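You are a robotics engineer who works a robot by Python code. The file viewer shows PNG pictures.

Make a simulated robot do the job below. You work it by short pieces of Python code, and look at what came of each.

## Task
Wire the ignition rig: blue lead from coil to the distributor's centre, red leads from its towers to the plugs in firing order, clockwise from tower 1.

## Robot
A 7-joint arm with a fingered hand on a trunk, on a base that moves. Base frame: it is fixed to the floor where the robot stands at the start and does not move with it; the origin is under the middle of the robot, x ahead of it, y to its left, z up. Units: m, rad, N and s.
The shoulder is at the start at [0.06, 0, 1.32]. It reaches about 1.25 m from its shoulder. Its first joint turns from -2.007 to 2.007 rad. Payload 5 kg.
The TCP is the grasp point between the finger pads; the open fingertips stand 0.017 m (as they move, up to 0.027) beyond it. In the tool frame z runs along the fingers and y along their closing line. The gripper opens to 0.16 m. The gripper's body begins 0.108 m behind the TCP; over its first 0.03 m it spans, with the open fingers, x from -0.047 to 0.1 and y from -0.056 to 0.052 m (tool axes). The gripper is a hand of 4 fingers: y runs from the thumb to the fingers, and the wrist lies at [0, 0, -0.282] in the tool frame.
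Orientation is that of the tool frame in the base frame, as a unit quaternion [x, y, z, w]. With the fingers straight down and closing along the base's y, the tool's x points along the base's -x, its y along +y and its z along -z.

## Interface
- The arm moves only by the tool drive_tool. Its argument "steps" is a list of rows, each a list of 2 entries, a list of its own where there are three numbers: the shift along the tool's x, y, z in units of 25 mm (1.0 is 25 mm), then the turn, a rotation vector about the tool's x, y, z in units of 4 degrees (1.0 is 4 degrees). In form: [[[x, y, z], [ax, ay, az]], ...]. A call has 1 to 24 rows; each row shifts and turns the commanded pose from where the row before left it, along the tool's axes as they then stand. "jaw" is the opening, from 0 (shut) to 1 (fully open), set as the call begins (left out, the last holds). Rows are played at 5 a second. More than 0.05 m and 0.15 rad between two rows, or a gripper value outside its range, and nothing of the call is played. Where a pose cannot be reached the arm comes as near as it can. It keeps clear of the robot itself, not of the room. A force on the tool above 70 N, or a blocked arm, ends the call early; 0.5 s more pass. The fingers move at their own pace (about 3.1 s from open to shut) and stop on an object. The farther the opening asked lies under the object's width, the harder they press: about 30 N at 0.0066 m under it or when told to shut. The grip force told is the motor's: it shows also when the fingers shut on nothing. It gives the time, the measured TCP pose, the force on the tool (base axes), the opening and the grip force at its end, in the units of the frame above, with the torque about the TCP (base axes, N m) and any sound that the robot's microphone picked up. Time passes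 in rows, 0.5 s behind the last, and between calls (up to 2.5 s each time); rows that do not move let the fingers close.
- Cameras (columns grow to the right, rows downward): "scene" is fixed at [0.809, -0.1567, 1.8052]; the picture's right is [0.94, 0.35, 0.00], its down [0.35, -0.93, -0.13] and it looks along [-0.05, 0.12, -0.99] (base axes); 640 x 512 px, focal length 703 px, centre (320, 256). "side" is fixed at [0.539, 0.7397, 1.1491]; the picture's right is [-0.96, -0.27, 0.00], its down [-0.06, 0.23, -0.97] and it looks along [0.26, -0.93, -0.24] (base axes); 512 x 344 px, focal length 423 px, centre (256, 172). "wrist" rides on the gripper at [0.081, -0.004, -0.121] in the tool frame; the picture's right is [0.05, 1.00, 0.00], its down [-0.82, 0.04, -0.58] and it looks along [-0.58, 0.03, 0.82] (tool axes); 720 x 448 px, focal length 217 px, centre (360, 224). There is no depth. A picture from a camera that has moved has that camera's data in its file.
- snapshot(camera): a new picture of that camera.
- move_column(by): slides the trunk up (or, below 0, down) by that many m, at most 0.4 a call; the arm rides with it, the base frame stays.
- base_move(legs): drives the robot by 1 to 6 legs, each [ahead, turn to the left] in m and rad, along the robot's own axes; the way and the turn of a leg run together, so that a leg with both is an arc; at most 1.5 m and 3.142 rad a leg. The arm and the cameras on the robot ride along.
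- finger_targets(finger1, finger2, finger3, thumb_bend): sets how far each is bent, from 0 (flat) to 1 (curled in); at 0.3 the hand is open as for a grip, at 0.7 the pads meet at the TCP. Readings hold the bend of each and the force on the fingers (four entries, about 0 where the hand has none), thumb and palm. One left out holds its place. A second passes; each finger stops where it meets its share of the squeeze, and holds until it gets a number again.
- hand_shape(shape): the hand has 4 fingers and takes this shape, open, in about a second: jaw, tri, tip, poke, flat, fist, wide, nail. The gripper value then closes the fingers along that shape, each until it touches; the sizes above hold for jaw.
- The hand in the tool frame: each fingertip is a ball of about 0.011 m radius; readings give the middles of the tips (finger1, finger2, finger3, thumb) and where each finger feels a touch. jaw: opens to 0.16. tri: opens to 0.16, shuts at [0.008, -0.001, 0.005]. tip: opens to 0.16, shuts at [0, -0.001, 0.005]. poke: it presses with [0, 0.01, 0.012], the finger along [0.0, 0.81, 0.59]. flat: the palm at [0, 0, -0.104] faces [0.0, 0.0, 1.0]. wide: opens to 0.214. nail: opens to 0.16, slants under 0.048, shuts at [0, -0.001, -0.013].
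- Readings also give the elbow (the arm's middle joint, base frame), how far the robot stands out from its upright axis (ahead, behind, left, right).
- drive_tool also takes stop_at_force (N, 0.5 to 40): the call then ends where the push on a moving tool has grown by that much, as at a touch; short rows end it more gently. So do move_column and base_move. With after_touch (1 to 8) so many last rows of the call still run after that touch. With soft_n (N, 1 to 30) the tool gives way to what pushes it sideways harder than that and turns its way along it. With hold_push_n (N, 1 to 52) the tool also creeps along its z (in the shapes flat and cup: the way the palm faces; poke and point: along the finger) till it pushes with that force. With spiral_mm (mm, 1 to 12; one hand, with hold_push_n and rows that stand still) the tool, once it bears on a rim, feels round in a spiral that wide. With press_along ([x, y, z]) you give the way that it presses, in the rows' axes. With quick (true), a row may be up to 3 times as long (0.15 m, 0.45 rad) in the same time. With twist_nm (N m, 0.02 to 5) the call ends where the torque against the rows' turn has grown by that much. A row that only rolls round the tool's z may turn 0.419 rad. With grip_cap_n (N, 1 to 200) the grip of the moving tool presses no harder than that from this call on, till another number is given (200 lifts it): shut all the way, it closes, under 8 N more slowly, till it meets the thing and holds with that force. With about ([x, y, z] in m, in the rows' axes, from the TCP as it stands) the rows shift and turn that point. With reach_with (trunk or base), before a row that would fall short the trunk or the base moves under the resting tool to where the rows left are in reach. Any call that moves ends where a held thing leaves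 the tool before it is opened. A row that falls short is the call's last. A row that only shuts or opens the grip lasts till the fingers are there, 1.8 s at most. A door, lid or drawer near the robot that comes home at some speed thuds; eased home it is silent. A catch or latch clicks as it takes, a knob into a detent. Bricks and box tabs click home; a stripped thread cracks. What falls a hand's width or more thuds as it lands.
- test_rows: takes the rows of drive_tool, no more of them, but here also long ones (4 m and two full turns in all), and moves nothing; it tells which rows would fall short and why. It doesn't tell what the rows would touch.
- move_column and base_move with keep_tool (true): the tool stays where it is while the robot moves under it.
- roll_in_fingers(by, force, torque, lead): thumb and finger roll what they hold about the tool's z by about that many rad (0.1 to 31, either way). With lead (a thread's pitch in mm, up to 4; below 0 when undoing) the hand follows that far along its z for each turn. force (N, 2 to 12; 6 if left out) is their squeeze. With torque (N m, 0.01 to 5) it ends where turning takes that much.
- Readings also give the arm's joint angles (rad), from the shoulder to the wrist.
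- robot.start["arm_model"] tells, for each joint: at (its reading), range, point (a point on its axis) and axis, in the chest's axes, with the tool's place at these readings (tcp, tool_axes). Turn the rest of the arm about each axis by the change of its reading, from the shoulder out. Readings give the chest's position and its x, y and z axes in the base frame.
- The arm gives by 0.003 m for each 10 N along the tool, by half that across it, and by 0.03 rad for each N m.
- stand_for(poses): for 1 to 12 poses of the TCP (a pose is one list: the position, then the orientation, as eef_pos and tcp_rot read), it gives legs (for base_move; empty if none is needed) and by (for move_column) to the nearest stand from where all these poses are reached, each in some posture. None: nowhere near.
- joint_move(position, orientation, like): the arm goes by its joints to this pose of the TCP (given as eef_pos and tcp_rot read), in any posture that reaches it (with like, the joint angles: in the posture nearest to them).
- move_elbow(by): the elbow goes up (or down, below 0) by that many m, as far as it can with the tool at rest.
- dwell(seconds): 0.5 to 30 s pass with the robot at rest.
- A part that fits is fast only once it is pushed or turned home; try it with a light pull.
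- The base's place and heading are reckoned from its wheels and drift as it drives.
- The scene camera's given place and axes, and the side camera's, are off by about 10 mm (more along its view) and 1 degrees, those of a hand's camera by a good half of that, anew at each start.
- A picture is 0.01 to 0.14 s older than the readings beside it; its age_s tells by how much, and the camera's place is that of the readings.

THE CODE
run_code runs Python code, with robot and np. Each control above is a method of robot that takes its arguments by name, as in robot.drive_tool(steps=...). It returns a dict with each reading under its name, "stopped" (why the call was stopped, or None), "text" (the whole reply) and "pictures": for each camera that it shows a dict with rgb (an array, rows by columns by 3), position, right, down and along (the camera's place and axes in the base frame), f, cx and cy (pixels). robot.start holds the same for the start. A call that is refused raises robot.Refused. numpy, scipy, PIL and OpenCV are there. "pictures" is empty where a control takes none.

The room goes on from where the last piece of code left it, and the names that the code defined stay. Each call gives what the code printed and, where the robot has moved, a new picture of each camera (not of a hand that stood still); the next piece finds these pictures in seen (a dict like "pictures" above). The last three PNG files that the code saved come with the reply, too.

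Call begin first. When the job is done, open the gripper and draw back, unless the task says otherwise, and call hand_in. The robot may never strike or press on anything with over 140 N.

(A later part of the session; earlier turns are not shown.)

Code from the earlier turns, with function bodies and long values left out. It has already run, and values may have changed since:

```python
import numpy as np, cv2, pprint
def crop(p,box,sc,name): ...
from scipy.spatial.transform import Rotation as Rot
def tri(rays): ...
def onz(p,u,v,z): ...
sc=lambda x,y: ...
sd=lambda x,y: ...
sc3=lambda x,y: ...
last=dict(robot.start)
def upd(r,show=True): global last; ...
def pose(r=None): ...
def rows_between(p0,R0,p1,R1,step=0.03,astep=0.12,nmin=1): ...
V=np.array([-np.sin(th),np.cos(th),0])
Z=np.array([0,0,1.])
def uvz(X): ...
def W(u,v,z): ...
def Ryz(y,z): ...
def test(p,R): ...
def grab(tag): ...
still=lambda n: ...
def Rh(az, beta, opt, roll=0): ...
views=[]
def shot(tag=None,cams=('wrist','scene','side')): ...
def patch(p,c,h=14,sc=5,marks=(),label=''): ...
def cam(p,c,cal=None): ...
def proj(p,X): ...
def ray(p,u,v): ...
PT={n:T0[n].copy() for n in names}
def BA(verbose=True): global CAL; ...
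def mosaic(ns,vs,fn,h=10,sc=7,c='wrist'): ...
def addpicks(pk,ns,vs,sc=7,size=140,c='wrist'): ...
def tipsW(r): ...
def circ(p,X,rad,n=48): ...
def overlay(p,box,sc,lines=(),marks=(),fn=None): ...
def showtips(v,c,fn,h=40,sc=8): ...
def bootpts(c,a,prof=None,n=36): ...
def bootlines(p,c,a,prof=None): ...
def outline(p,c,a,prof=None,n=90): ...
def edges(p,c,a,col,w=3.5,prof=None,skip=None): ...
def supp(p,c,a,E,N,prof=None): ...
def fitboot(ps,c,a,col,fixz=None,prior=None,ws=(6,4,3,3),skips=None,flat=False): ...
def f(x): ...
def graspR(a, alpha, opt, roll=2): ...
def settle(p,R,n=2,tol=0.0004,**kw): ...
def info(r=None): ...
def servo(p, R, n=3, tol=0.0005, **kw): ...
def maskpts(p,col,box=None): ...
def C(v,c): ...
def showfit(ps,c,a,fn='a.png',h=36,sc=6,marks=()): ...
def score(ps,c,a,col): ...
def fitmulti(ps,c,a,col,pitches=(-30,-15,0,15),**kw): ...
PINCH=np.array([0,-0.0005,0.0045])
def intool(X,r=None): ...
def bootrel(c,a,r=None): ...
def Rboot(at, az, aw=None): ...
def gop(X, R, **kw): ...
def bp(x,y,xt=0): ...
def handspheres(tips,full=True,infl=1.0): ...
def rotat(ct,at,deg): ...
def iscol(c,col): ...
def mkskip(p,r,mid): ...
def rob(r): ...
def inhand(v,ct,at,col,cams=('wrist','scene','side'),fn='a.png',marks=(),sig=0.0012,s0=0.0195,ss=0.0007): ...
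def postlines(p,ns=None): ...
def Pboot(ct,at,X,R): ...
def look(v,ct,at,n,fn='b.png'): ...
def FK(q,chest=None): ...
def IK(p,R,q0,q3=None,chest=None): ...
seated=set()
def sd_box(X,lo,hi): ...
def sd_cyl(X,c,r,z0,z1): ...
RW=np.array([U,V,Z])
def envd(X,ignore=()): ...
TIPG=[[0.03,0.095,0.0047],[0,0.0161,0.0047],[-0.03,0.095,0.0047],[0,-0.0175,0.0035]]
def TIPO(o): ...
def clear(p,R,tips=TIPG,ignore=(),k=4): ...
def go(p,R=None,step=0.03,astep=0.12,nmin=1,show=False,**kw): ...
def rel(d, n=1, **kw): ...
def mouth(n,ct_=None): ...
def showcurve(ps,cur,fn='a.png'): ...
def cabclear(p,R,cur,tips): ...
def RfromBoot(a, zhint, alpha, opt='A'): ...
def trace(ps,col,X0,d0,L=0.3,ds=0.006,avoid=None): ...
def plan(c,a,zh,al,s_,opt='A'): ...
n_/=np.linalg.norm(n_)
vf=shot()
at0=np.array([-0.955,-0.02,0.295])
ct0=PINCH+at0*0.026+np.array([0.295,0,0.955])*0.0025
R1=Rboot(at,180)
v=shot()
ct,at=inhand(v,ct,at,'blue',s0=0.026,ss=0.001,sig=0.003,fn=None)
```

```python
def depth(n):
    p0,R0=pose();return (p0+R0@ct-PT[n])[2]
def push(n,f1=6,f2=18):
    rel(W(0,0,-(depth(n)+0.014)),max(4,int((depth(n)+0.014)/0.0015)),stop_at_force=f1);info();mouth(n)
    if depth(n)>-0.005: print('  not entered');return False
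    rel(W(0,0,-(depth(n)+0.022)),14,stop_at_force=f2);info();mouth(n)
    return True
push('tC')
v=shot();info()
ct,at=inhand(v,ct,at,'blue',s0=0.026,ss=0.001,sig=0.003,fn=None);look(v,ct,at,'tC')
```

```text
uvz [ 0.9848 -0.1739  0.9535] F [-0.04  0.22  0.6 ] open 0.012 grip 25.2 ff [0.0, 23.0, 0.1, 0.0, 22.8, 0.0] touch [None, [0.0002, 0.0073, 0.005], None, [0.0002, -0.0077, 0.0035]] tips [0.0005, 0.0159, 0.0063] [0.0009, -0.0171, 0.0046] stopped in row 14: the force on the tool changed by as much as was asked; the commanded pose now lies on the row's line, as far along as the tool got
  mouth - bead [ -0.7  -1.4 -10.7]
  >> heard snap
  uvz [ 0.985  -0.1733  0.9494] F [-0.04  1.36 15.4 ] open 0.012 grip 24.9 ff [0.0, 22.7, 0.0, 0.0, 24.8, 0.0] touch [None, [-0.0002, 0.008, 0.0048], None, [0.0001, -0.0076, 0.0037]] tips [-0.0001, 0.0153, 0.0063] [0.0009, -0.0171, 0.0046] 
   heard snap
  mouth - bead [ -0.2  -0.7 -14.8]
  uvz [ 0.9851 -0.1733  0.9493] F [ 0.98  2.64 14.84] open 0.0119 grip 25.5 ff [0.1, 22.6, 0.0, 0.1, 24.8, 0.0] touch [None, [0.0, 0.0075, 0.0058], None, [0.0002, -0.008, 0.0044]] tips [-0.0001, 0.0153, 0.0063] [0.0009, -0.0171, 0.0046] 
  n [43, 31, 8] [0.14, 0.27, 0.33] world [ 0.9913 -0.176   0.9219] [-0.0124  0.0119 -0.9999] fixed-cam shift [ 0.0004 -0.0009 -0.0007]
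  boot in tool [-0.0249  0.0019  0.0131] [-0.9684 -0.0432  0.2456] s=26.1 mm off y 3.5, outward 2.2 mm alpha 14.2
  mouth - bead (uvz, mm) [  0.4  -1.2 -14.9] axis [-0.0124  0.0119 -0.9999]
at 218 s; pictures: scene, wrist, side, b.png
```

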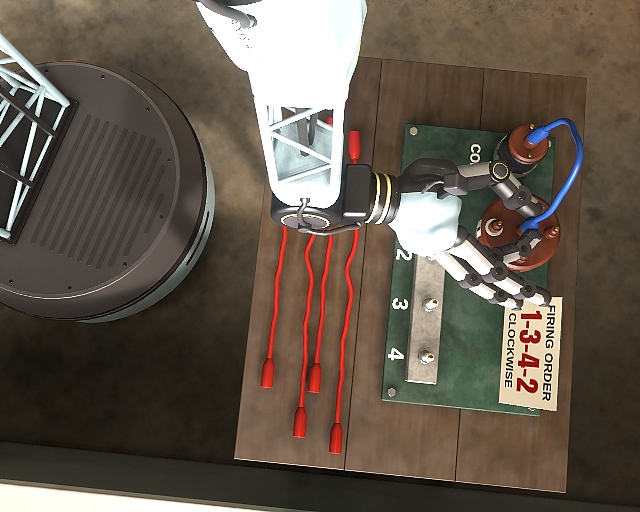

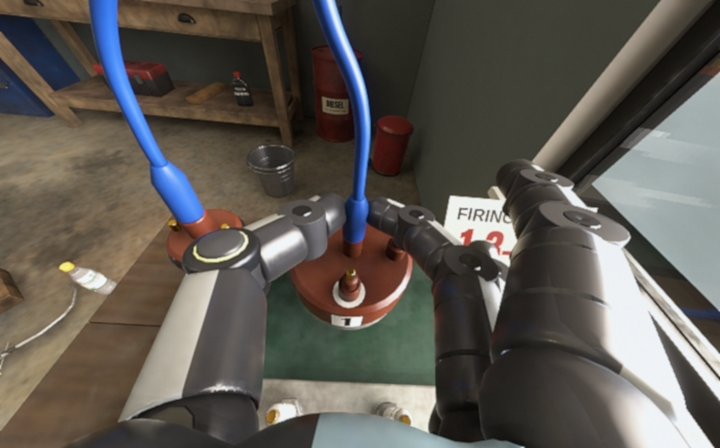

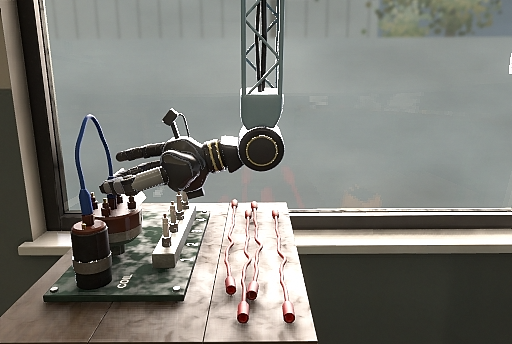

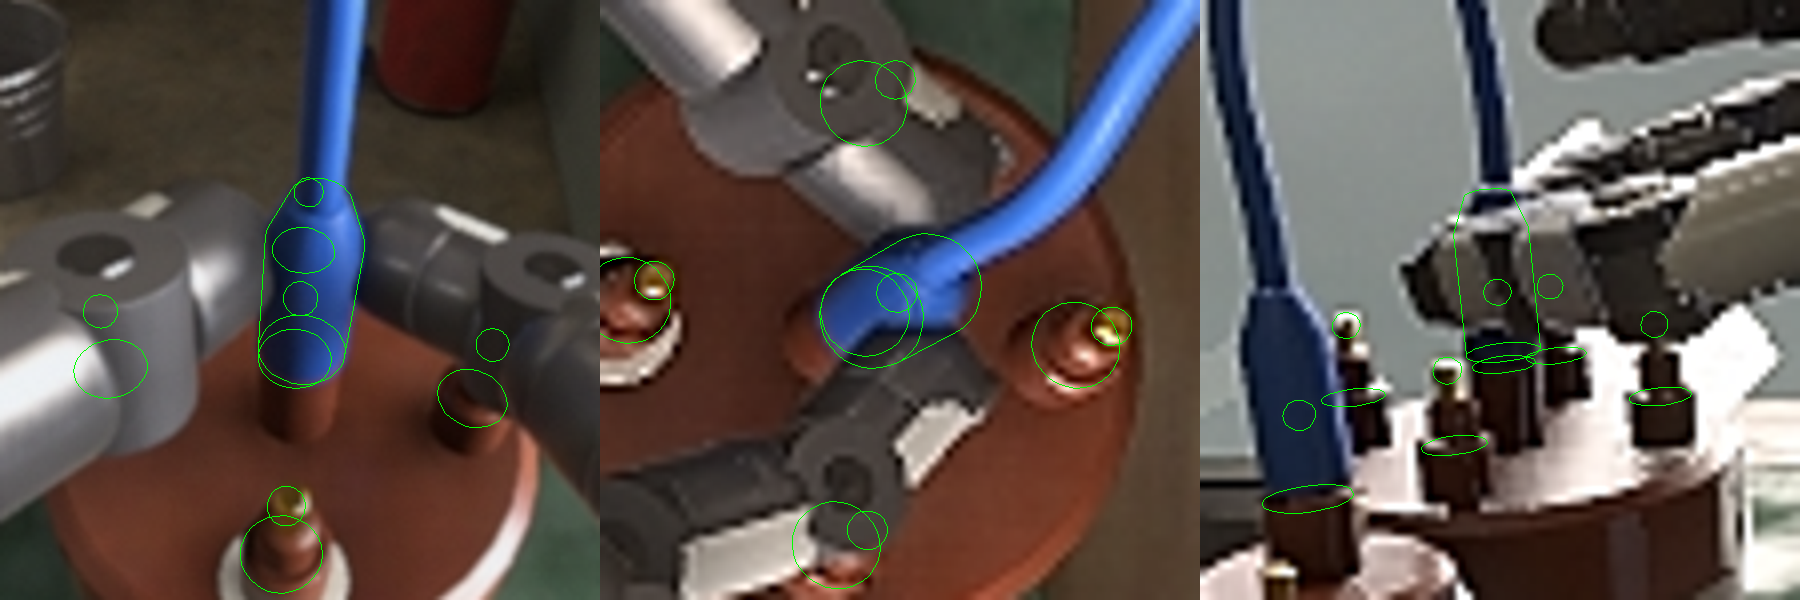

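```python
def Fz(): return uvz(last.get('mean force',last['contact_force']))[2]
def unload_pull(n):
    rel(W(0,0,max(0.001,Fz()/2300)),3,tail=still(2));info()
    for i in range(4):
        if Fz()<-2.5:break
        rel(W(0,0,0.0013),1,tail=still(2));info()
    mouth(n);ok=Fz()<-2.5
    rel(W(0,0,Fz()/2300),1,tail=still(1));print('  holds a pull:',ok);return ok
def release(jaw=0.19,back=0.03,up=0.015):
    upd(robot.drive_tool(steps=still(4),jaw=jaw),False);info()
    p0,R0=pose();go(p0-R0[:,2]*back+Z*up,step=0.008,stop_at_force=5);info()
unload_pull('tC');release();seated.add('tC')
go(W(0.90,-0.16,1.03),Rh(180,55,'up'),step=0.02);info()
v=shot()
overlay(v['side'],(50,100,170,250),6,fn='b.png');
```

```text
uvz [ 0.985  -0.1746  0.9486] F [2.1  1.75 1.27] open 0.0115 grip 25.1 ff [0.0, 22.5, 0.1, 0.0, 24.2, 0.0] touch [None, [0.0002, 0.0078, 0.0049], None, [0.0005, -0.0085, 0.0045]] tips [-0.0001, 0.0153, 0.0063] [-0.0004, -0.0184, 0.004] 
  uvz [ 0.985  -0.1745  0.9488] F [ 2.34  0.83 -2.1 ] open 0.0115 grip 25.3 ff [0.0, 22.5, 0.0, 0.0, 23.4, 0.1] touch [None, [-0.0001, 0.0083, 0.0053], None, [0.0007, -0.0073, 0.0044]] tips [-0.0001, 0.0153, 0.0063] [-0.0004, -0.0184, 0.004] 
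  uvz [ 0.9849 -0.1748  0.949 ] F [ 2.    2.18 -4.87] open 0.0114 grip 25.2 ff [0.0, 22.2, 0.0, 0.1, 23.9, 0.0] touch [None, [0.0008, 0.0085, 0.0056], None, [-0.0003, -0.0082, 0.0054]] tips [-0.0001, 0.0153, 0.0063] [-0.0004, -0.0184, 0.004] 
  mouth - bead [ -0.2  -2.6 -15.3]
  holds a pull: True
  uvz [ 0.9843 -0.175   0.9484] F [ 0.45  0.33 -0.17] open 0.0314 grip 0.2 ff [0.1, 0.1, 0.0, 0.0, 0.0, 0.0] touch None tips [-0.0001, 0.0254, 0.0064] [-0.0005, -0.0276, 0.004] 
  uvz [ 0.9547 -0.1751  0.9729] F [-1.21  0.12  0.3 ] open 0.0314 grip 0.1 ff [0.1, 0.0, 0.1, 0.0, 0.0, 0.0] touch None tips [-0.0001, 0.0254, 0.0064] [-0.0005, -0.0276, 0.004] 
  uvz [ 0.9016 -0.1573  1.0277] F [-0.05  0.95 -0.6 ] open 0.0314 grip 0.0 ff [0.0, 0.1, 0.0, 0.1, 0.0, 0.0] touch None tips [-0.0001, 0.0254, 0.0064] [-0.0005, -0.0276, 0.004]
at 227 s; pictures: scene, wrist, side, b.png
```

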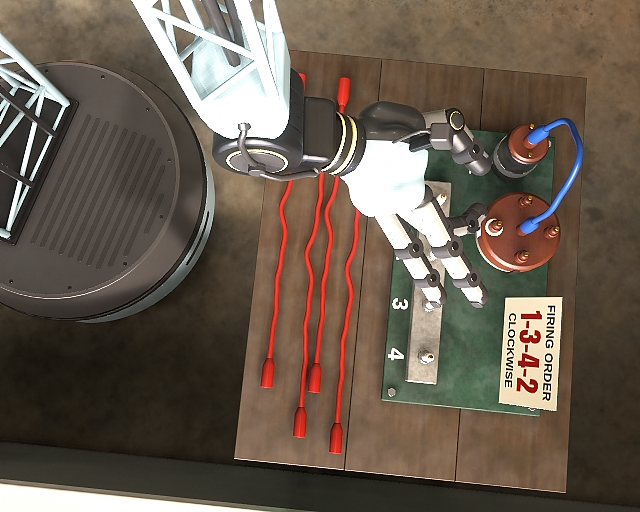

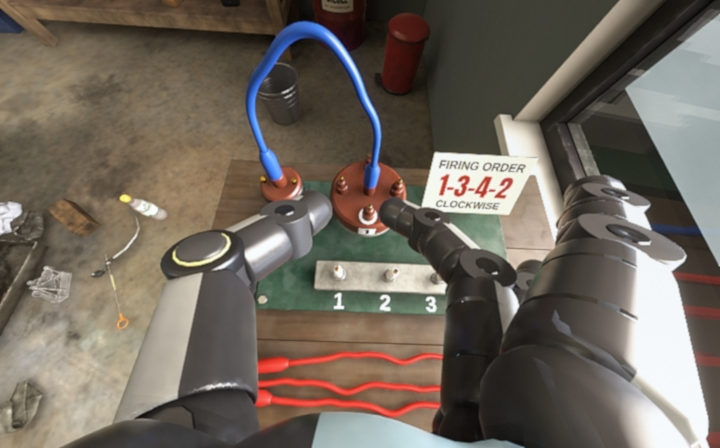

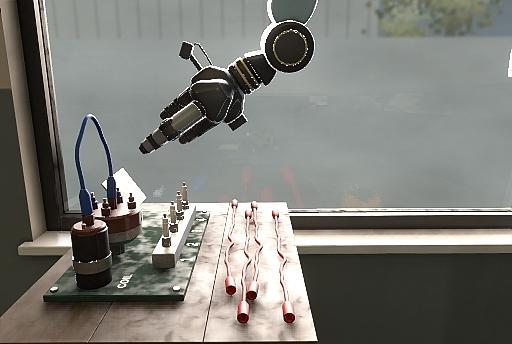

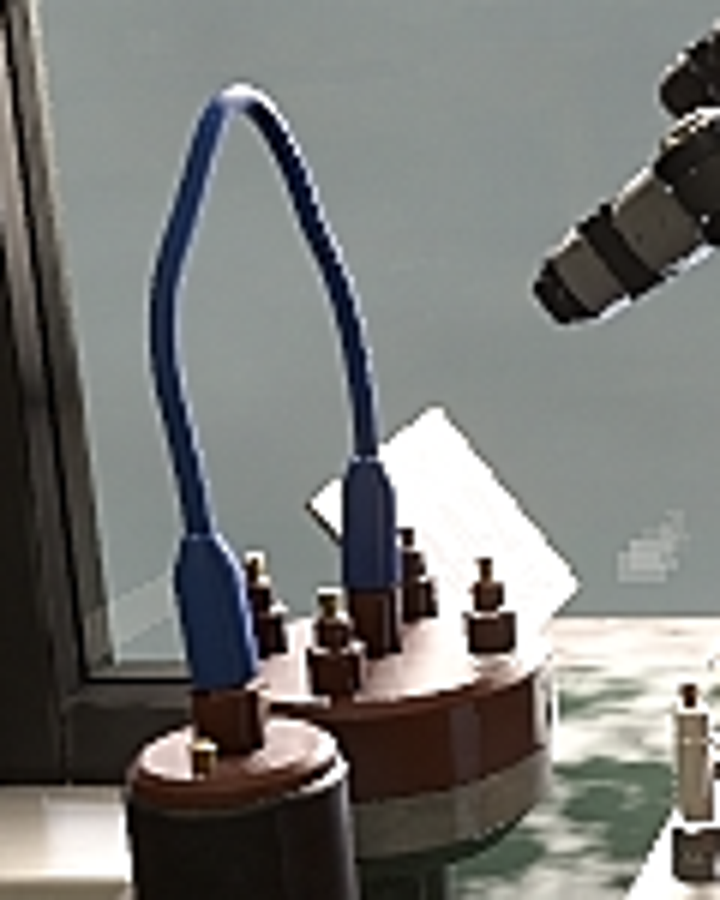

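```python
ps=[C(v,k) for k in('wrist','scene','side')]
CB=trace(ps,'blue',PT['tC']+Z*0.024,Z,L=0.26,avoid=PT['tC']);print((CB@RW.T)[::4].round(3));showcurve(ps,[CB])
def hard(p,R,tips,ignore):
    S=handspheres(tips,infl=1.12);X=(S[:,:3]@R.T+p)@RW.T;D=envd(X,ignore)
    return min((float((d-S[:,3]).min()),n) for n,d in D.items() if not n.endswith('_cable'))
def soft(p,R,tips,curs):
    S=handspheres(tips);X=S[:,:3]@R.T+p;cur=np.vstack(curs)
    d=(np.linalg.norm(X[:,None]-cur[None],axis=2)-S[:,3:4]-0.003).min()
    thr=False
    for c_ in curs:
        T=(c_-p)@R;k=np.nonzero(T[:-1,0]*T[1:,0]<0)[0]
        thr|=any(abs(T[i,1])<0.045 and -0.105<T[i,2]<0 for i in k)
    return d,thr
def hold(al,opt,s_=0.024):
    att=np.array([-np.cos(np.radians(al))*(1 if opt=='A' else -1),0,np.sin(np.radians(al))]);return PINCH+att*s_,att
def cmap(n,curs,azs,als=(20,30,40,50,60,70,80,89),opts='AB'):
    for opt in opts:
        print(n,opt,'   alpha',als)
        for az in azs:
            row=''
            for al in als:
                ctt,att=hold(al,opt);R1=Rboot(att,az);p1=Pboot(ctt,att,PT[n]-Z*0.015,R1)
                h=min(hard(p1,R1,TIPG,[n]),hard(p1,R1,TIPO(0.022),[n]));s_,thr=soft(p1,R1,TIPG,curs)
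                row+=' %3.0f %-4s%4.0f%s|'%(h[0]*1e3,h[1][:4],s_*1e3,'T' if thr else ' ')
            print('%4d'%az,row)
cmap('tN',[CB],(90,105,120,135,145,155,165,240,270))
cmap('tE',[CB],(0,30,60,120,150,180,210,240,300,330),als=(40,50,60,70,80,89))
```

```text
[[ 0.991 -0.175  0.961]
 [ 0.989 -0.176  0.985]
 [ 0.991 -0.173  1.008]
 [ 0.992 -0.164  1.03 ]
 [ 0.995 -0.154  1.052]
 [ 0.999 -0.141  1.071]
 [ 1.004 -0.118  1.071]
 [ 1.002 -0.098  1.059]
 [ 1.    -0.082  1.041]
 [ 1.    -0.07   1.02 ]
 [ 0.998 -0.063  0.997]]
tN A    alpha (20, 30, 40, 50, 60, 70, 80, 89)
  90    3 p1    15 |   8 p1     8T|  12 p1    -1T|  17 p1    -8T|  19 tC   -16 |  19 tC   -18 |  19 tC   -18 |  19 tC   -18 |
 105   -1 coil   5 |   4 p1    -0T|   5 p1    -4T|   8 p1    -7T|  12 p1   -16 |  17 tC   -22 |  17 t1   -20 |  16 t1   -20 |
 120  -17 coil  -1 |  -8 coil -14 |   3 coil -16T|  12 t1   -16T|  12 t1   -14T|  11 t1   -17 |  11 t1   -19 |  10 t1   -21 |
 135  -24 coil   4 | -16 coil  -6 |  -7 coil  -9 |   2 coil  -7 |   6 tC    -6 |   7 tC   -16 |   7 tC   -20 |   6 tC   -21 |
 145  -16 coil   9 | -17 coil   2 | -10 coil  -4 |  -3 coil  -4 |   3 tC    -2 |   3 tC   -13 |   2 tC   -21 |   0 tC   -21 |
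 155   -3 coil  17 |  -6 coil  11 |  -6 coil   5 |  -2 coil   1 |  -2 tC    -1 |  -2 tC    -8 |  -3 tC   -23 |  -5 tC   -21 |
 165   -5 tC    13 |  -5 tC    12 |  -5 tC    10 |  -6 tC     7 |  -7 tC    -1 |  -8 tC    -2 |  -9 tC   -20 | -12 tC   -21 |
 240    0 tE    12 |   2 tE    11 |   3 tC    11T|   5 tC     6T|   7 tC    -2T|   9 tE    -8T|  10 tE   -16T|  10 tE   -21 |
 270    2 t1    22 |   6 t1    22 |  10 t1    17T|  14 t1     4T|  16 tC     2T|  18 tC   -11T|  19 tC   -18T|  19 tC   -22 |
tN B    alpha (20, 30, 40, 50, 60, 70, 80, 89)
  90   17 coil  16 |  20 tC     8T|  20 tC    -1T|  20 tC    -9T|  20 tC   -18 |  19 tC   -21 |  19 tC   -21 |  19 tC   -20 |
 105    0 coil   5 |   7 coil   1T|  10 coil  -4T|  16 tC    -6T|  15 tC   -15 |  15 tC   -20 |  15 tC   -19 |  15 tC   -20 |
 120  -16 coil  -4 |  -6 coil -12 |  -1 coil -15T|   3 coil -14T|  11 tC   -13T|  11 tC   -16 |  11 tC   -18 |  10 tC   -19 |
 135  -17 coil  -8 | -13 coil -11 |  -5 coil -14 |  -7 coil -11 |  -2 coil -10 |   4 coil -17 |   5 tC   -21 |   3 tC   -21 |
 145  -10 coil  -9 | -11 coil -12 |  -6 coil -13 |  -7 coil -10 |  -9 coil  -8 |  -6 coil -13 |  -0 coil -22 |  -3 tC   -21 |
 155  -12 stud  -9 |  -9 coil -11 |  -6 coil -13 |  -5 coil -11 |  -6 coil  -7 |  -9 coil  -7 |  -8 coil -21 |  -8 tC   -21 |
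 165  -11 coil  -6 | -11 stud  -9 | -11 stud -11 | -10 stud -13 |  -8 stud -10 |  -8 tC    -7 | -11 tC   -20 | -14 tC   -21 |
 240   -6 tC     6 |  -5 tC     4 |  -4 tC     4T|  -2 tC     5T|   1 tC     8T|   3 tC    -7T|   6 tC   -18T|   9 tC   -22 |
 270    2 tE    22 |   6 p1    21 |  10 tE    22T|  14 tE    20T|  16 tC     3T|  18 tC   -12T|  19 tC   -16T|  19 tC   -19 |
tE A    alpha (40, 50, 60, 70, 80, 89)
   0    7 coil  18 |   5 coil  18 |   4 coil  17 |  -0 coil  15 |  -6 coil  -1 | -11 coil -21 |
  30   -7 coil  21 |  -6 coil  23 |  -7 coil  19 |  -8 coil   2 | -11 coil -14 | -13 coil -15 |
  60   -9 coil  15 |  -4 coil   4 |   1 tC    -7 |   0 tC   -15 |  -1 tC   -16 |  -3 tC   -16 |
 120  -14 tC   -18 | -13 tC   -17 | -11 tC   -19T|  -8 tC   -21T|  -5 tC   -18 |  -3 tC   -17 |
 150    4 tC    -0T|   5 tC    -7T|   8 tC   -18T|   9 tS   -18 |  10 tS   -15 |  11 tS   -13 |
 180   10 tN    14T|  14 tN     6T|  16 tC   -11T|  17 card -15T|  14 card -17 |  10 card -20 |
 210   -9 card   4T|  -6 card   6T|  -4 card   3T|  -2 card -15T|   1 card -19 |   4 card -19 |
 240  -20 tC    -9 | -18 tC   -12 | -15 tC   -11T| -12 tC    -7T|  -9 tC   -15T|  -6 tC   -18T|
 300   -0 tC    16 |  -0 tC    14 |  -0 tC    12 |  -1 tC    -6 |  -2 tC    -9 |  -5 tC   -10 |
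 330   12 tC    24 |  11 tC    24 |  11 tC    16 |  11 tC     1 |  11 tC     8 |  10 tC    -9 |
tE B    alpha (40, 50, 60, 70, 80, 89)
   0   -4 card  31 |  -3 card  31 |  -1 card  31 |   2 card  20 |   6 card  -2 |   9 card -21 |
  30   11 tC    24 |  11 tC    24 |  11 tC    17 |  11 tC    -0 |  10 card -16 |   5 card -18 |
  60   -0 tC    13 |  -1 tC     2 |  -1 tC   -10 |  -1 tC   -18 |  -2 tC   -19 |  -5 tC   -19 |
 120  -20 tC   -21 | -18 tC   -20 | -15 tC   -17T| -12 tC   -18T|  -9 tC   -16 |  -6 tC   -14 |
 150   -7 coil   5T|  -1 tC    -5T|   1 tC   -19T|   4 tC   -17 |   7 tC   -14 |   9 tC   -13 |
 180  -15 coil  21T| -15 coil   7T| -15 coil -12T| -18 coil -16T| -16 coil -19 | -12 coil -21 |
 210    4 tC    11T|   2 coil   7T|  -4 coil  -6T|  -8 coil -14T| -11 coil -17 | -14 coil -17 |
 240  -14 tC    -3 | -13 tC    -5 | -11 tC    -4T|  -8 tC   -10T|  -6 tC   -14T|  -3 tC   -15T|
 300    1 tC    17 |   1 tC    15 |   1 tC    13 |   0 tC    11 |  -1 tC     2 |  -2 tC   -17 |
 330    6 card  26 |  12 tC    26 |  12 tS    25 |  12 tS    24 |  11 tS     3 |  11 tS    -8 |
at 227 s; pictures: a.png
```

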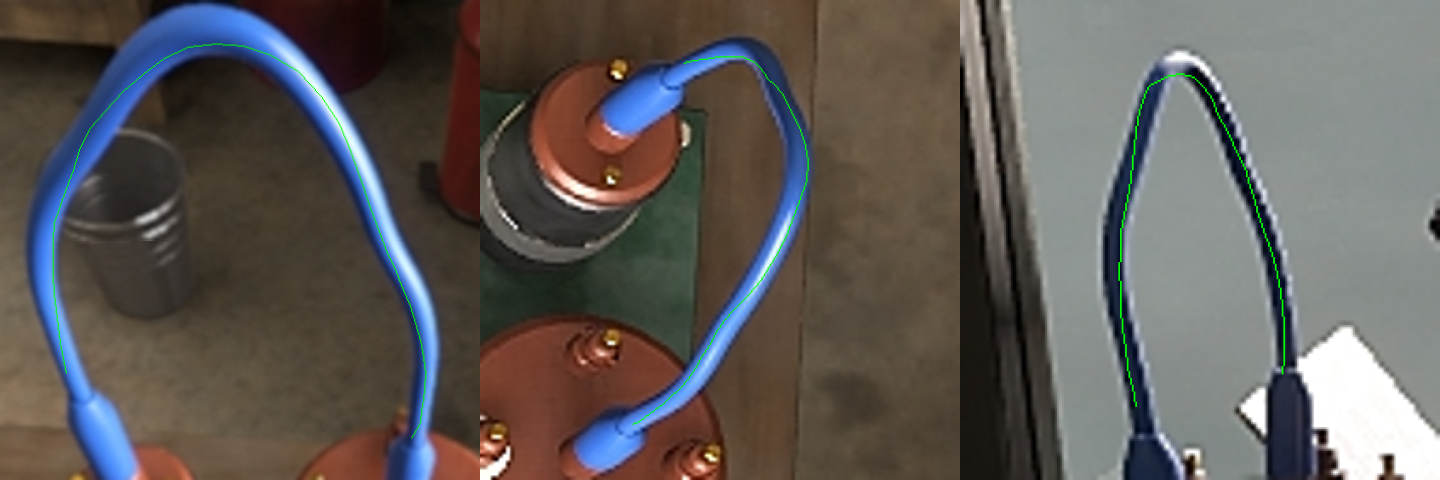

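```python
overlay(v['side'],(0,190,100,270),10,fn='a.png');overlay(v['wrist'],(470,60,620,210),6,fn='b.png')
overlay(views[1]['wrist'],(180,200,480,400),4,fn='c.png');
```

```text
at 227 s; pictures: a.png, b.png, c.png
```

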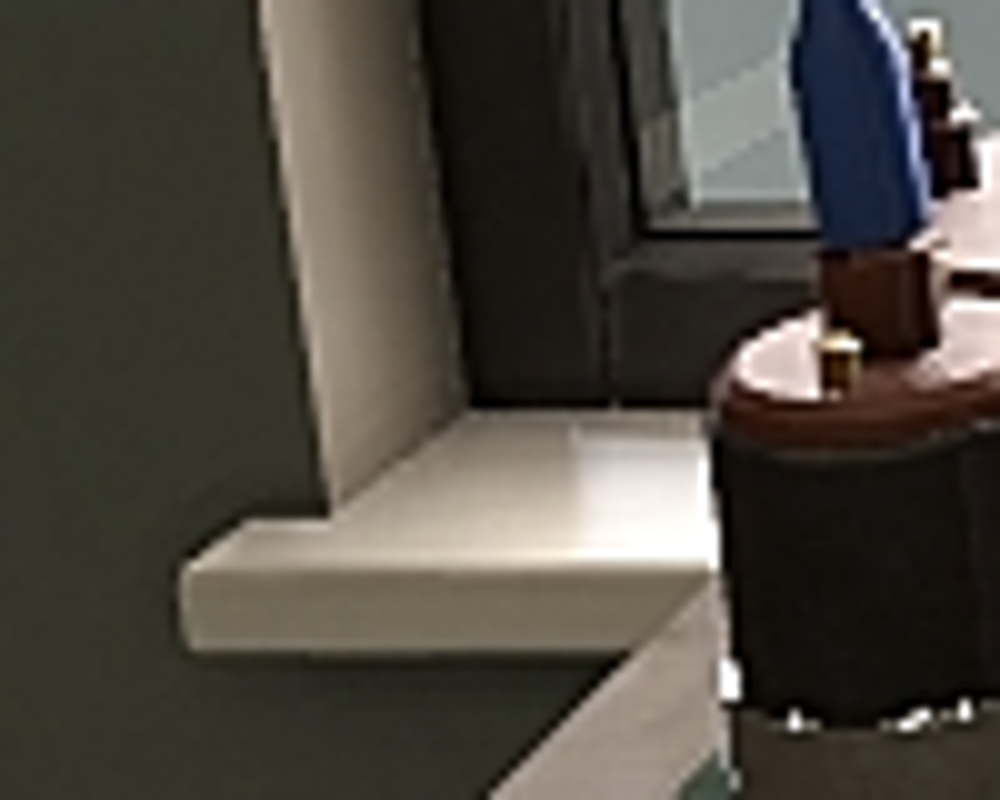

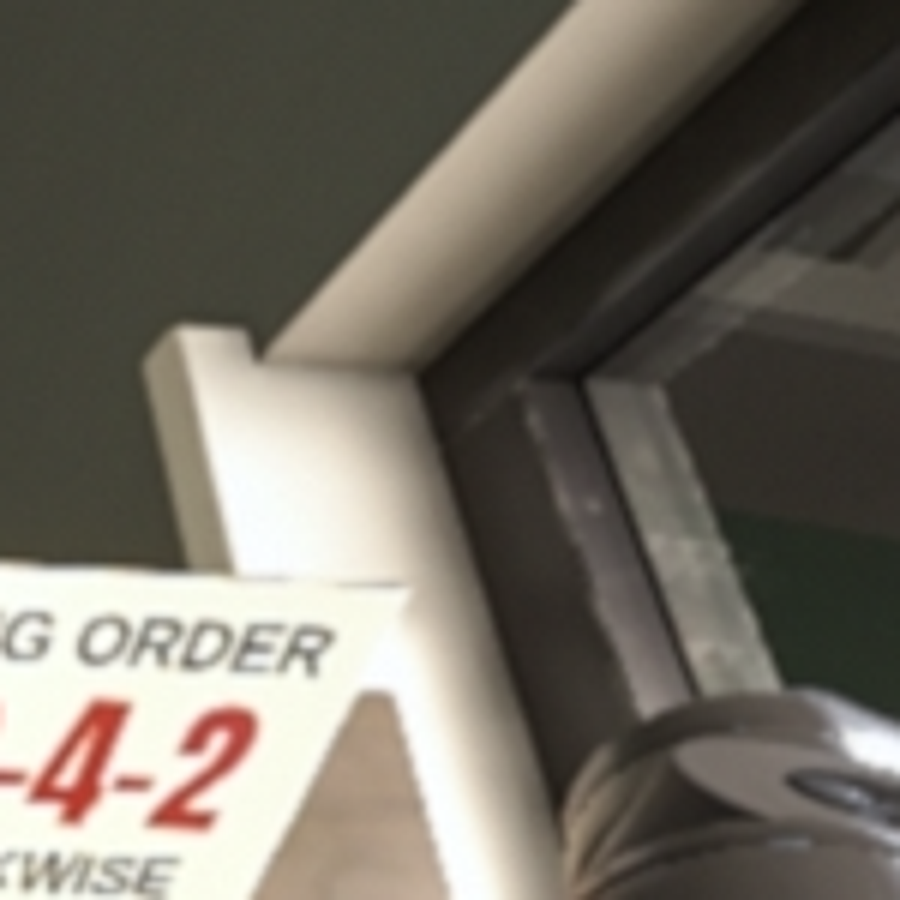

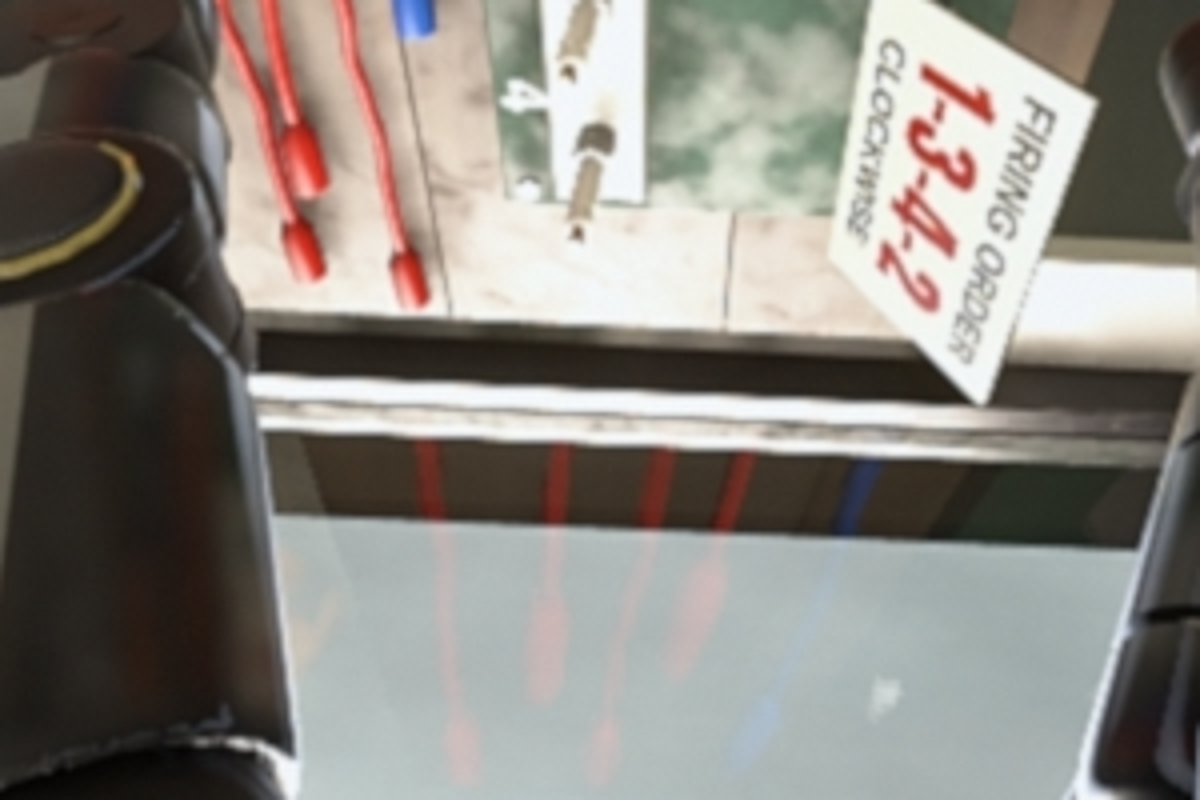

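```python
pw,pd=C(v,'wrist'),C(v,'side')
for n,(a_,b_) in dict(sillfront=((178,325),(188,568)),wall=((262,358),(335,515)),frame=((418,374),(468,410)),glass=((580,378),(640,236))).items():
    X,e=tri([ray(pw,470+a_[0]/6,60+a_[1]/6),ray(pd,b_[0]/10,190+b_[1]/10)]);print(n,uvz(X),np.round(e,4))
```

```text
sillfront [ 1.449  -0.6136  0.6302] [0.0001 0.0001]
wall [ 1.4271 -0.6555  0.6304] [0.0013 0.0013]
frame [ 1.4263 -0.7424  0.6299] [0.0005 0.0005]
glass [ 1.3741 -0.7677  0.682 ] [0.0005 0.0005]
at 227 s; pictures: none, as the robot has not moved
```

```python
_envd=envd
def envd(X,ignore=()):
    D=_envd(X,ignore);D['wall']=X[:,1]+0.655;return D
def arm(): print('  q',last['joint angles'],'elbow',uvz(last['elbow']).round(2))
go(W(0.76,-0.25,1.02),Rh(150,15,'up'));arm()
Rg=graspR(-V,0,'A',0);print(uvz(Rg[:,1]))
go(W(0.68,-0.39,0.93),Rg,jaw=0.165);arm()
go(W(0.678,-0.392,0.855),Rg,step=0.015);info();arm()
v=shot();vS=dict(scene=views[8]['scene'])
c,a,Es,res=fitboot([C(v,'wrist'),C(vS,'scene')],W(0.678,-0.413,0.8084),-V,'red',fixz=0.8084,flat=True);print(uvz(c),uvz(a),res)
showfit([C(v,'wrist'),C(vS,'scene')],c,a);bootrel(c,a);
```

```text
q [-0.014, 0.602, -0.066, 2.164, -0.169, 0.12, 1.96] elbow [ 0.5  -0.13  1.71]
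[1. 0. 0.]
  q [0.813, 0.93, 0.595, 1.974, -0.998, 0.559, 0.216] elbow [ 0.41 -0.41  1.59]
  uvz [ 0.6772 -0.3916  0.8557] F [-0.01 -0.41 -0.3 ] open 0.0282 grip 0.0 ff [0.1, 0.0, 0.0, 0.0, 0.1, 0.0] touch None tips [0.0, 0.0238, 0.0057] [0.0, -0.0259, 0.0038] 
  q [0.742, 1.044, 0.49, 1.925, -1.094, 0.48, 0.302] elbow [ 0.45 -0.43  1.54]
[ 0.676  -0.4142  0.8058] [-0.0062 -1.     -0.0003] [0.73, 0.87]
  boot in tool [-0.022  -0.0008  0.0502] [-1.     -0.003  -0.0004] s=22.0 mm off y -0.2, outward 45.7 mm alpha -0.0
at 235 s; pictures: scene, wrist, side, a.png
```

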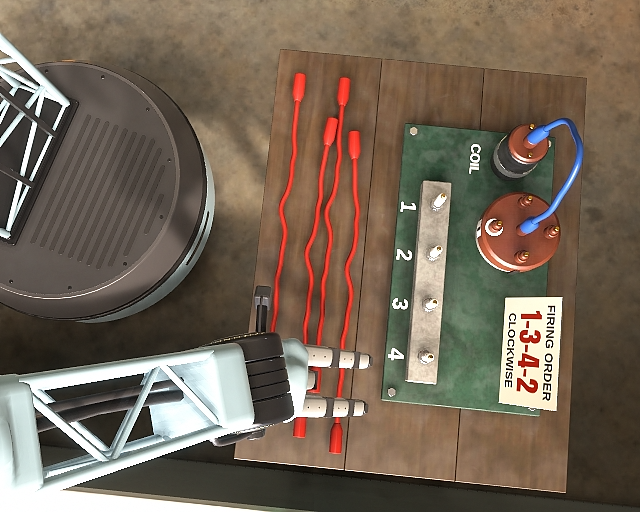

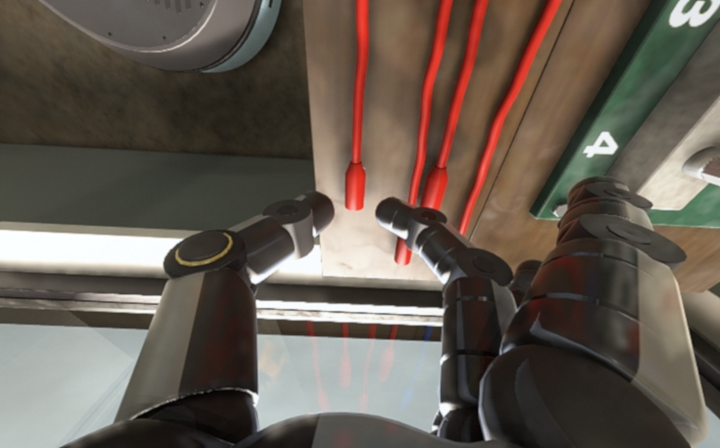

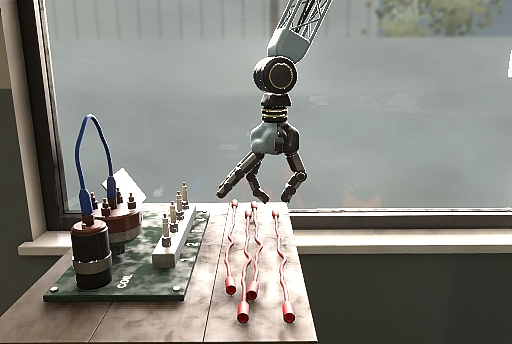

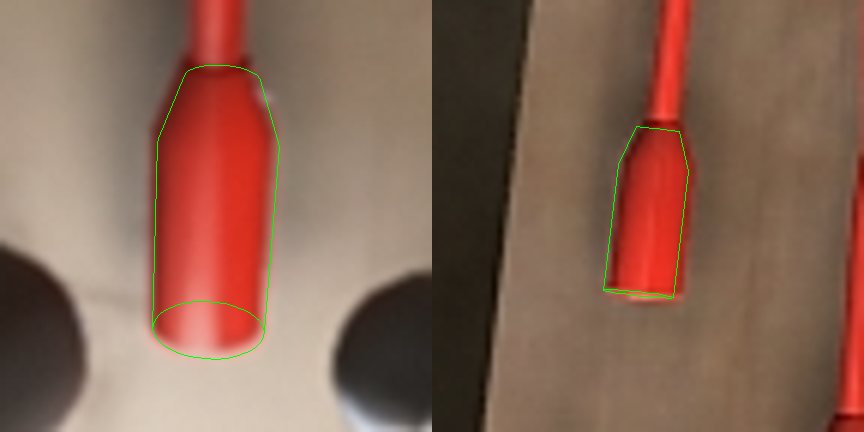

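```python
def tablepinch(c,a,Rg,ztab=0.80,s_=0.019,cap=7):
    pg=c-a*s_;pg[2]=ztab+0.028
    go(pg,Rg,step=0.008,jaw=0.16);servo(pg,Rg,n=1,tol=0.001)
    rel(W(0,0,-0.014),7,stop_at_force=2.5);info()
    upd(robot.drive_tool(steps=still(6),jaw=0.05,grip_cap_n=cap),False);info()
tablepinch(c,a,Rg)
if last['opening']>0.0105:
    rel(W(0,0,0.012),3);info()
print(last['fingertips'])
```

```text
uvz [ 0.6759 -0.3956  0.819 ] F [-0.25 -0.14  1.4 ] open 0.0249 grip 0.0 ff [0.0, 0.0, 0.1, 0.1, 1.1, 0.0] touch [None, None, None, [-0.0032, -0.0283, 0.0185]] tips [-0.0002, 0.0227, 0.0059] [0.0006, -0.0248, 0.0036] stopped in row 6: the force on the tool changed by as much as was asked; the commanded pose now lies on the row's line, as far along as the tool got
  uvz [ 0.6761 -0.3955  0.8197] F [ 0.07 -0.13  0.97] open 0.011 grip 7.4 ff [0.0, 6.2, 0.0, 0.1, 5.9, 0.0] touch [None, [-0.0004, 0.0078, 0.0078], None, [0.0006, -0.0084, 0.0085]] tips [0.0002, 0.0163, 0.006] [-0.0001, -0.018, 0.0045] 
  uvz [ 0.675  -0.397   0.8304] F [-0.28 -0.65  0.7 ] open 0.011 grip 7.2 ff [0.0, 6.2, 0.0, 0.0, 5.8, 0.1] touch [None, [-0.0001, 0.0084, 0.0083], None, [0.0, -0.0087, 0.0074]] tips [0.0002, 0.0163, 0.006] [-0.0001, -0.018, 0.0045] 
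[[0.0303, 0.0948, 0.0038], [0.0002, 0.0163, 0.006], [-0.0301, 0.095, 0.0049], [-0.0001, -0.018, 0.0045]]
at 242 s; pictures: scene, wrist, side
```

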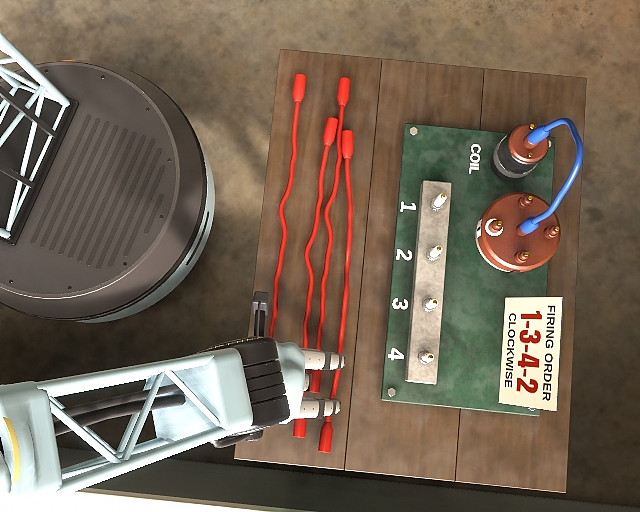

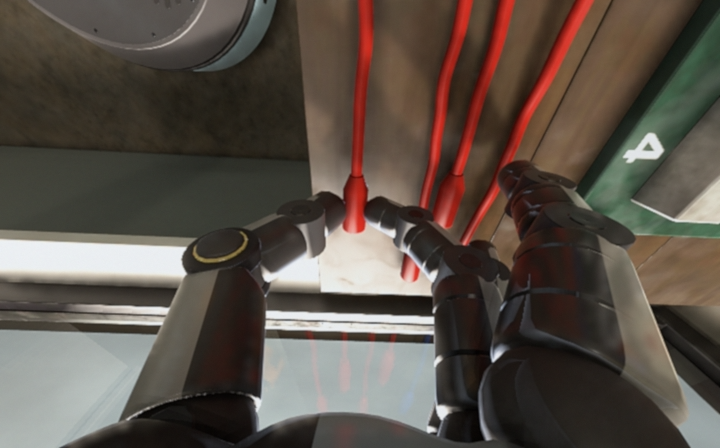

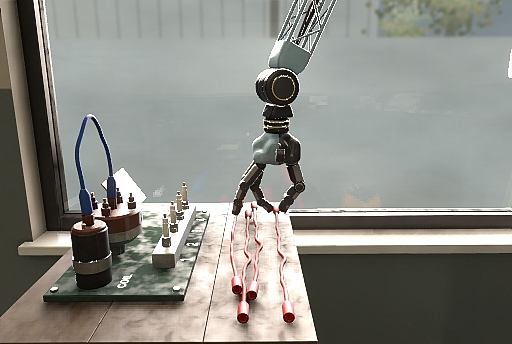

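```python
go(W(0.685,-0.47,0.837),Rg,step=0.015,stop_at_force=None) if False else None
r=go(W(0.683,-0.49,0.837),Rg,step=0.016);info();arm()
if not r['stopped']:
    r=go(W(0.688,-0.578,0.828),Rg,step=0.016);info();arm()
if not r['stopped']:
    r=go(W(0.688,-0.578,0.810),Rg,step=0.008);info()
    upd(robot.drive_tool(steps=still(4),jaw=0.25),False);info()
    go(W(0.688,-0.565,0.86),Rg,step=0.012);info()
v=shot()
overlay(v['wrist'],(280,90,440,260),6,fn='a.png');
```

```text
uvz [ 0.6845 -0.4904  0.836 ] F [ 0.28 -0.49 -0.3 ] open 0.011 grip 6.8 ff [0.0, 6.1, 0.0, 0.0, 5.8, 0.0] touch [None, [0.0, 0.0074, 0.0084], None, [0.0002, -0.0088, 0.0084]] tips [0.0002, 0.0163, 0.006] [-0.0001, -0.018, 0.0045] 
  q [0.869, 1.145, 0.546, 1.735, -1.042, 0.583, 0.065] elbow [ 0.41 -0.47  1.49]
  uvz [ 0.6904 -0.5763  0.8297] F [ 0.23 -0.68 -0.5 ] open 0.011 grip 6.8 ff [0.0, 6.0, 0.0, 0.1, 5.7, 0.0] touch [None, [-0.0003, 0.0069, 0.0079], None, [-0.0001, -0.0093, 0.0076]] tips [0.0, 0.0152, 0.0062] [-0.0001, -0.018, 0.0045] 
  q [0.946, 1.239, 0.597, 1.532, -0.984, 0.693, -0.141] elbow [ 0.39 -0.49  1.45]
  uvz [ 0.6867 -0.5791  0.8095] F [ 1.    0.24 -0.5 ] open 0.011 grip 6.7 ff [0.0, 6.3, 0.1, 0.0, 5.6, 0.1] touch [None, [-0.0002, 0.0071, 0.0065], None, [0.0006, -0.0083, 0.0095]] tips [0.0, 0.0152, 0.0062] [-0.0001, -0.018, 0.0045] 
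  uvz [ 0.6868 -0.5789  0.8096] F [-0.03 -0.28  0.15] open 0.0395 grip 0.1 ff [0.0, 0.1, 0.1, 0.0, 0.0, 0.0] touch None tips [0.0004, 0.0313, 0.0054] [0.0007, -0.0328, 0.0042] 
  uvz [ 0.6888 -0.5639  0.8607] F [-0.78  0.94  0.2 ] open 0.0398 grip 0.0 ff [0.1, 0.0, 0.1, 0.0, 0.1, 0.0] touch None tips [0.0004, 0.0313, 0.0054] [0.0007, -0.0328, 0.0042]
at 251 s; pictures: scene, wrist, side, a.png
```

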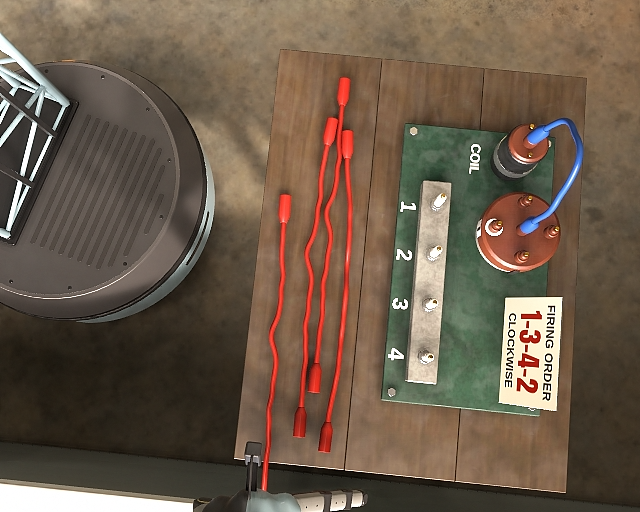

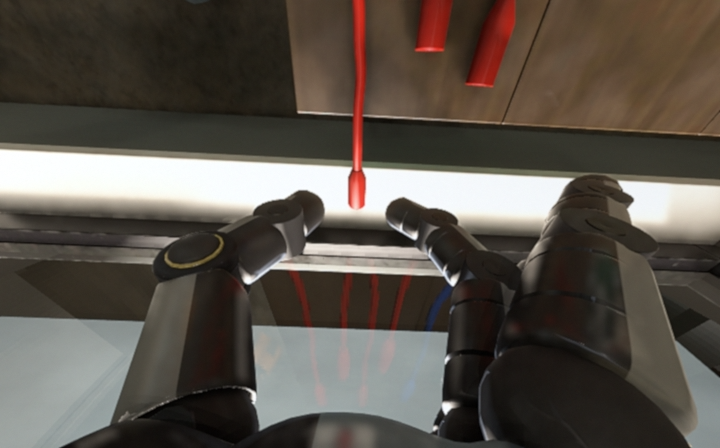

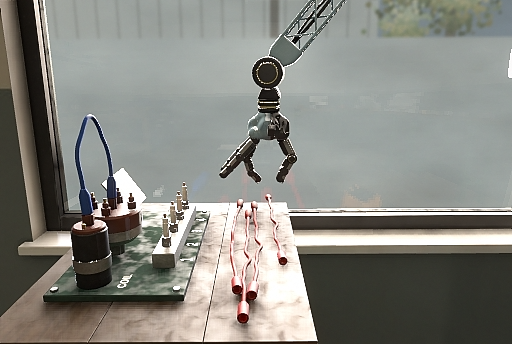

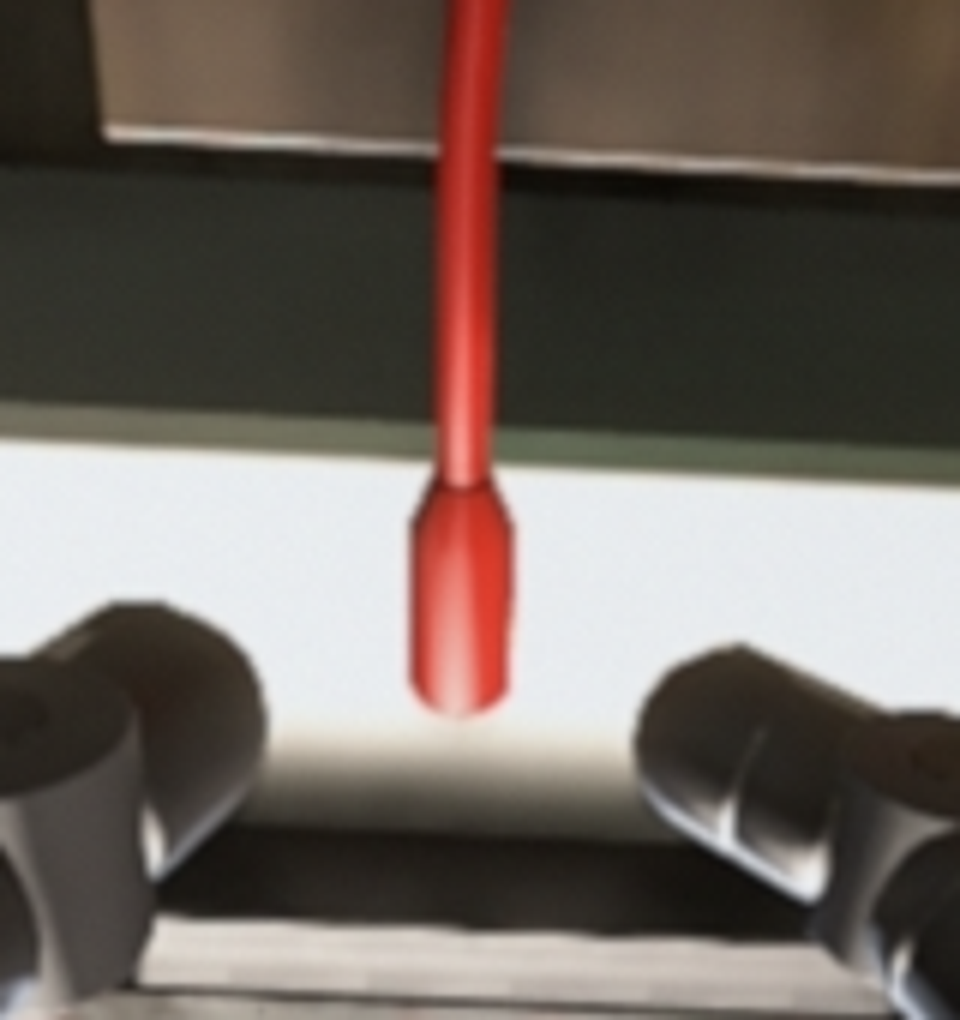

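```python
va=v
go(W(0.76,-0.55,0.88),Rh(30,15,'down')@Rot.from_rotvec([0,0,0]).as_matrix() if False else Rg,step=0.02);info()
vb=shot()
ps=[C(va,'wrist'),C(vb,'wrist')]
def redness(p):
    im=p['rgb'].astype(float);return (im[...,0]-im[...,1])/(im.sum(2)+60)
overlay(vb['wrist'],(200,90,360,260),6,fn='b.png')
c,a=fitmulti(ps,W(0.687,-0.595,0.787),W(0,-1,-0.25),'red');showfit(ps+[C(vb,'scene')],c,a)
```

```text
uvz [ 0.7582 -0.5507  0.8794] F [-1.08  0.61 -0.7 ] open 0.0398 grip 0.0 ff [0.1, 0.0, 0.1, 0.1, 0.0, 0.0] touch None tips [0.0004, 0.0313, 0.0054] [0.0007, -0.0328, 0.0042] 
   -30 [ 0.6867 -0.5845  0.7758] [-0.1199 -0.5872 -0.8005] [1.03, 0.83] 34.9
   -15 [ 0.6898 -0.5962  0.7847] [ 0.0071 -0.9216 -0.3881] [0.48, 0.65] 59.3
   0 [ 0.6898 -0.5965  0.7871] [ 0.005  -0.9507 -0.31  ] [0.53, 0.61] 59.4
   15 [ 0.6896 -0.5989  0.7931] [ 0.001  -0.9958 -0.0921] [0.5, 0.45] 54.2
at 253 s; pictures: scene, wrist, side, b.png, a.png
```

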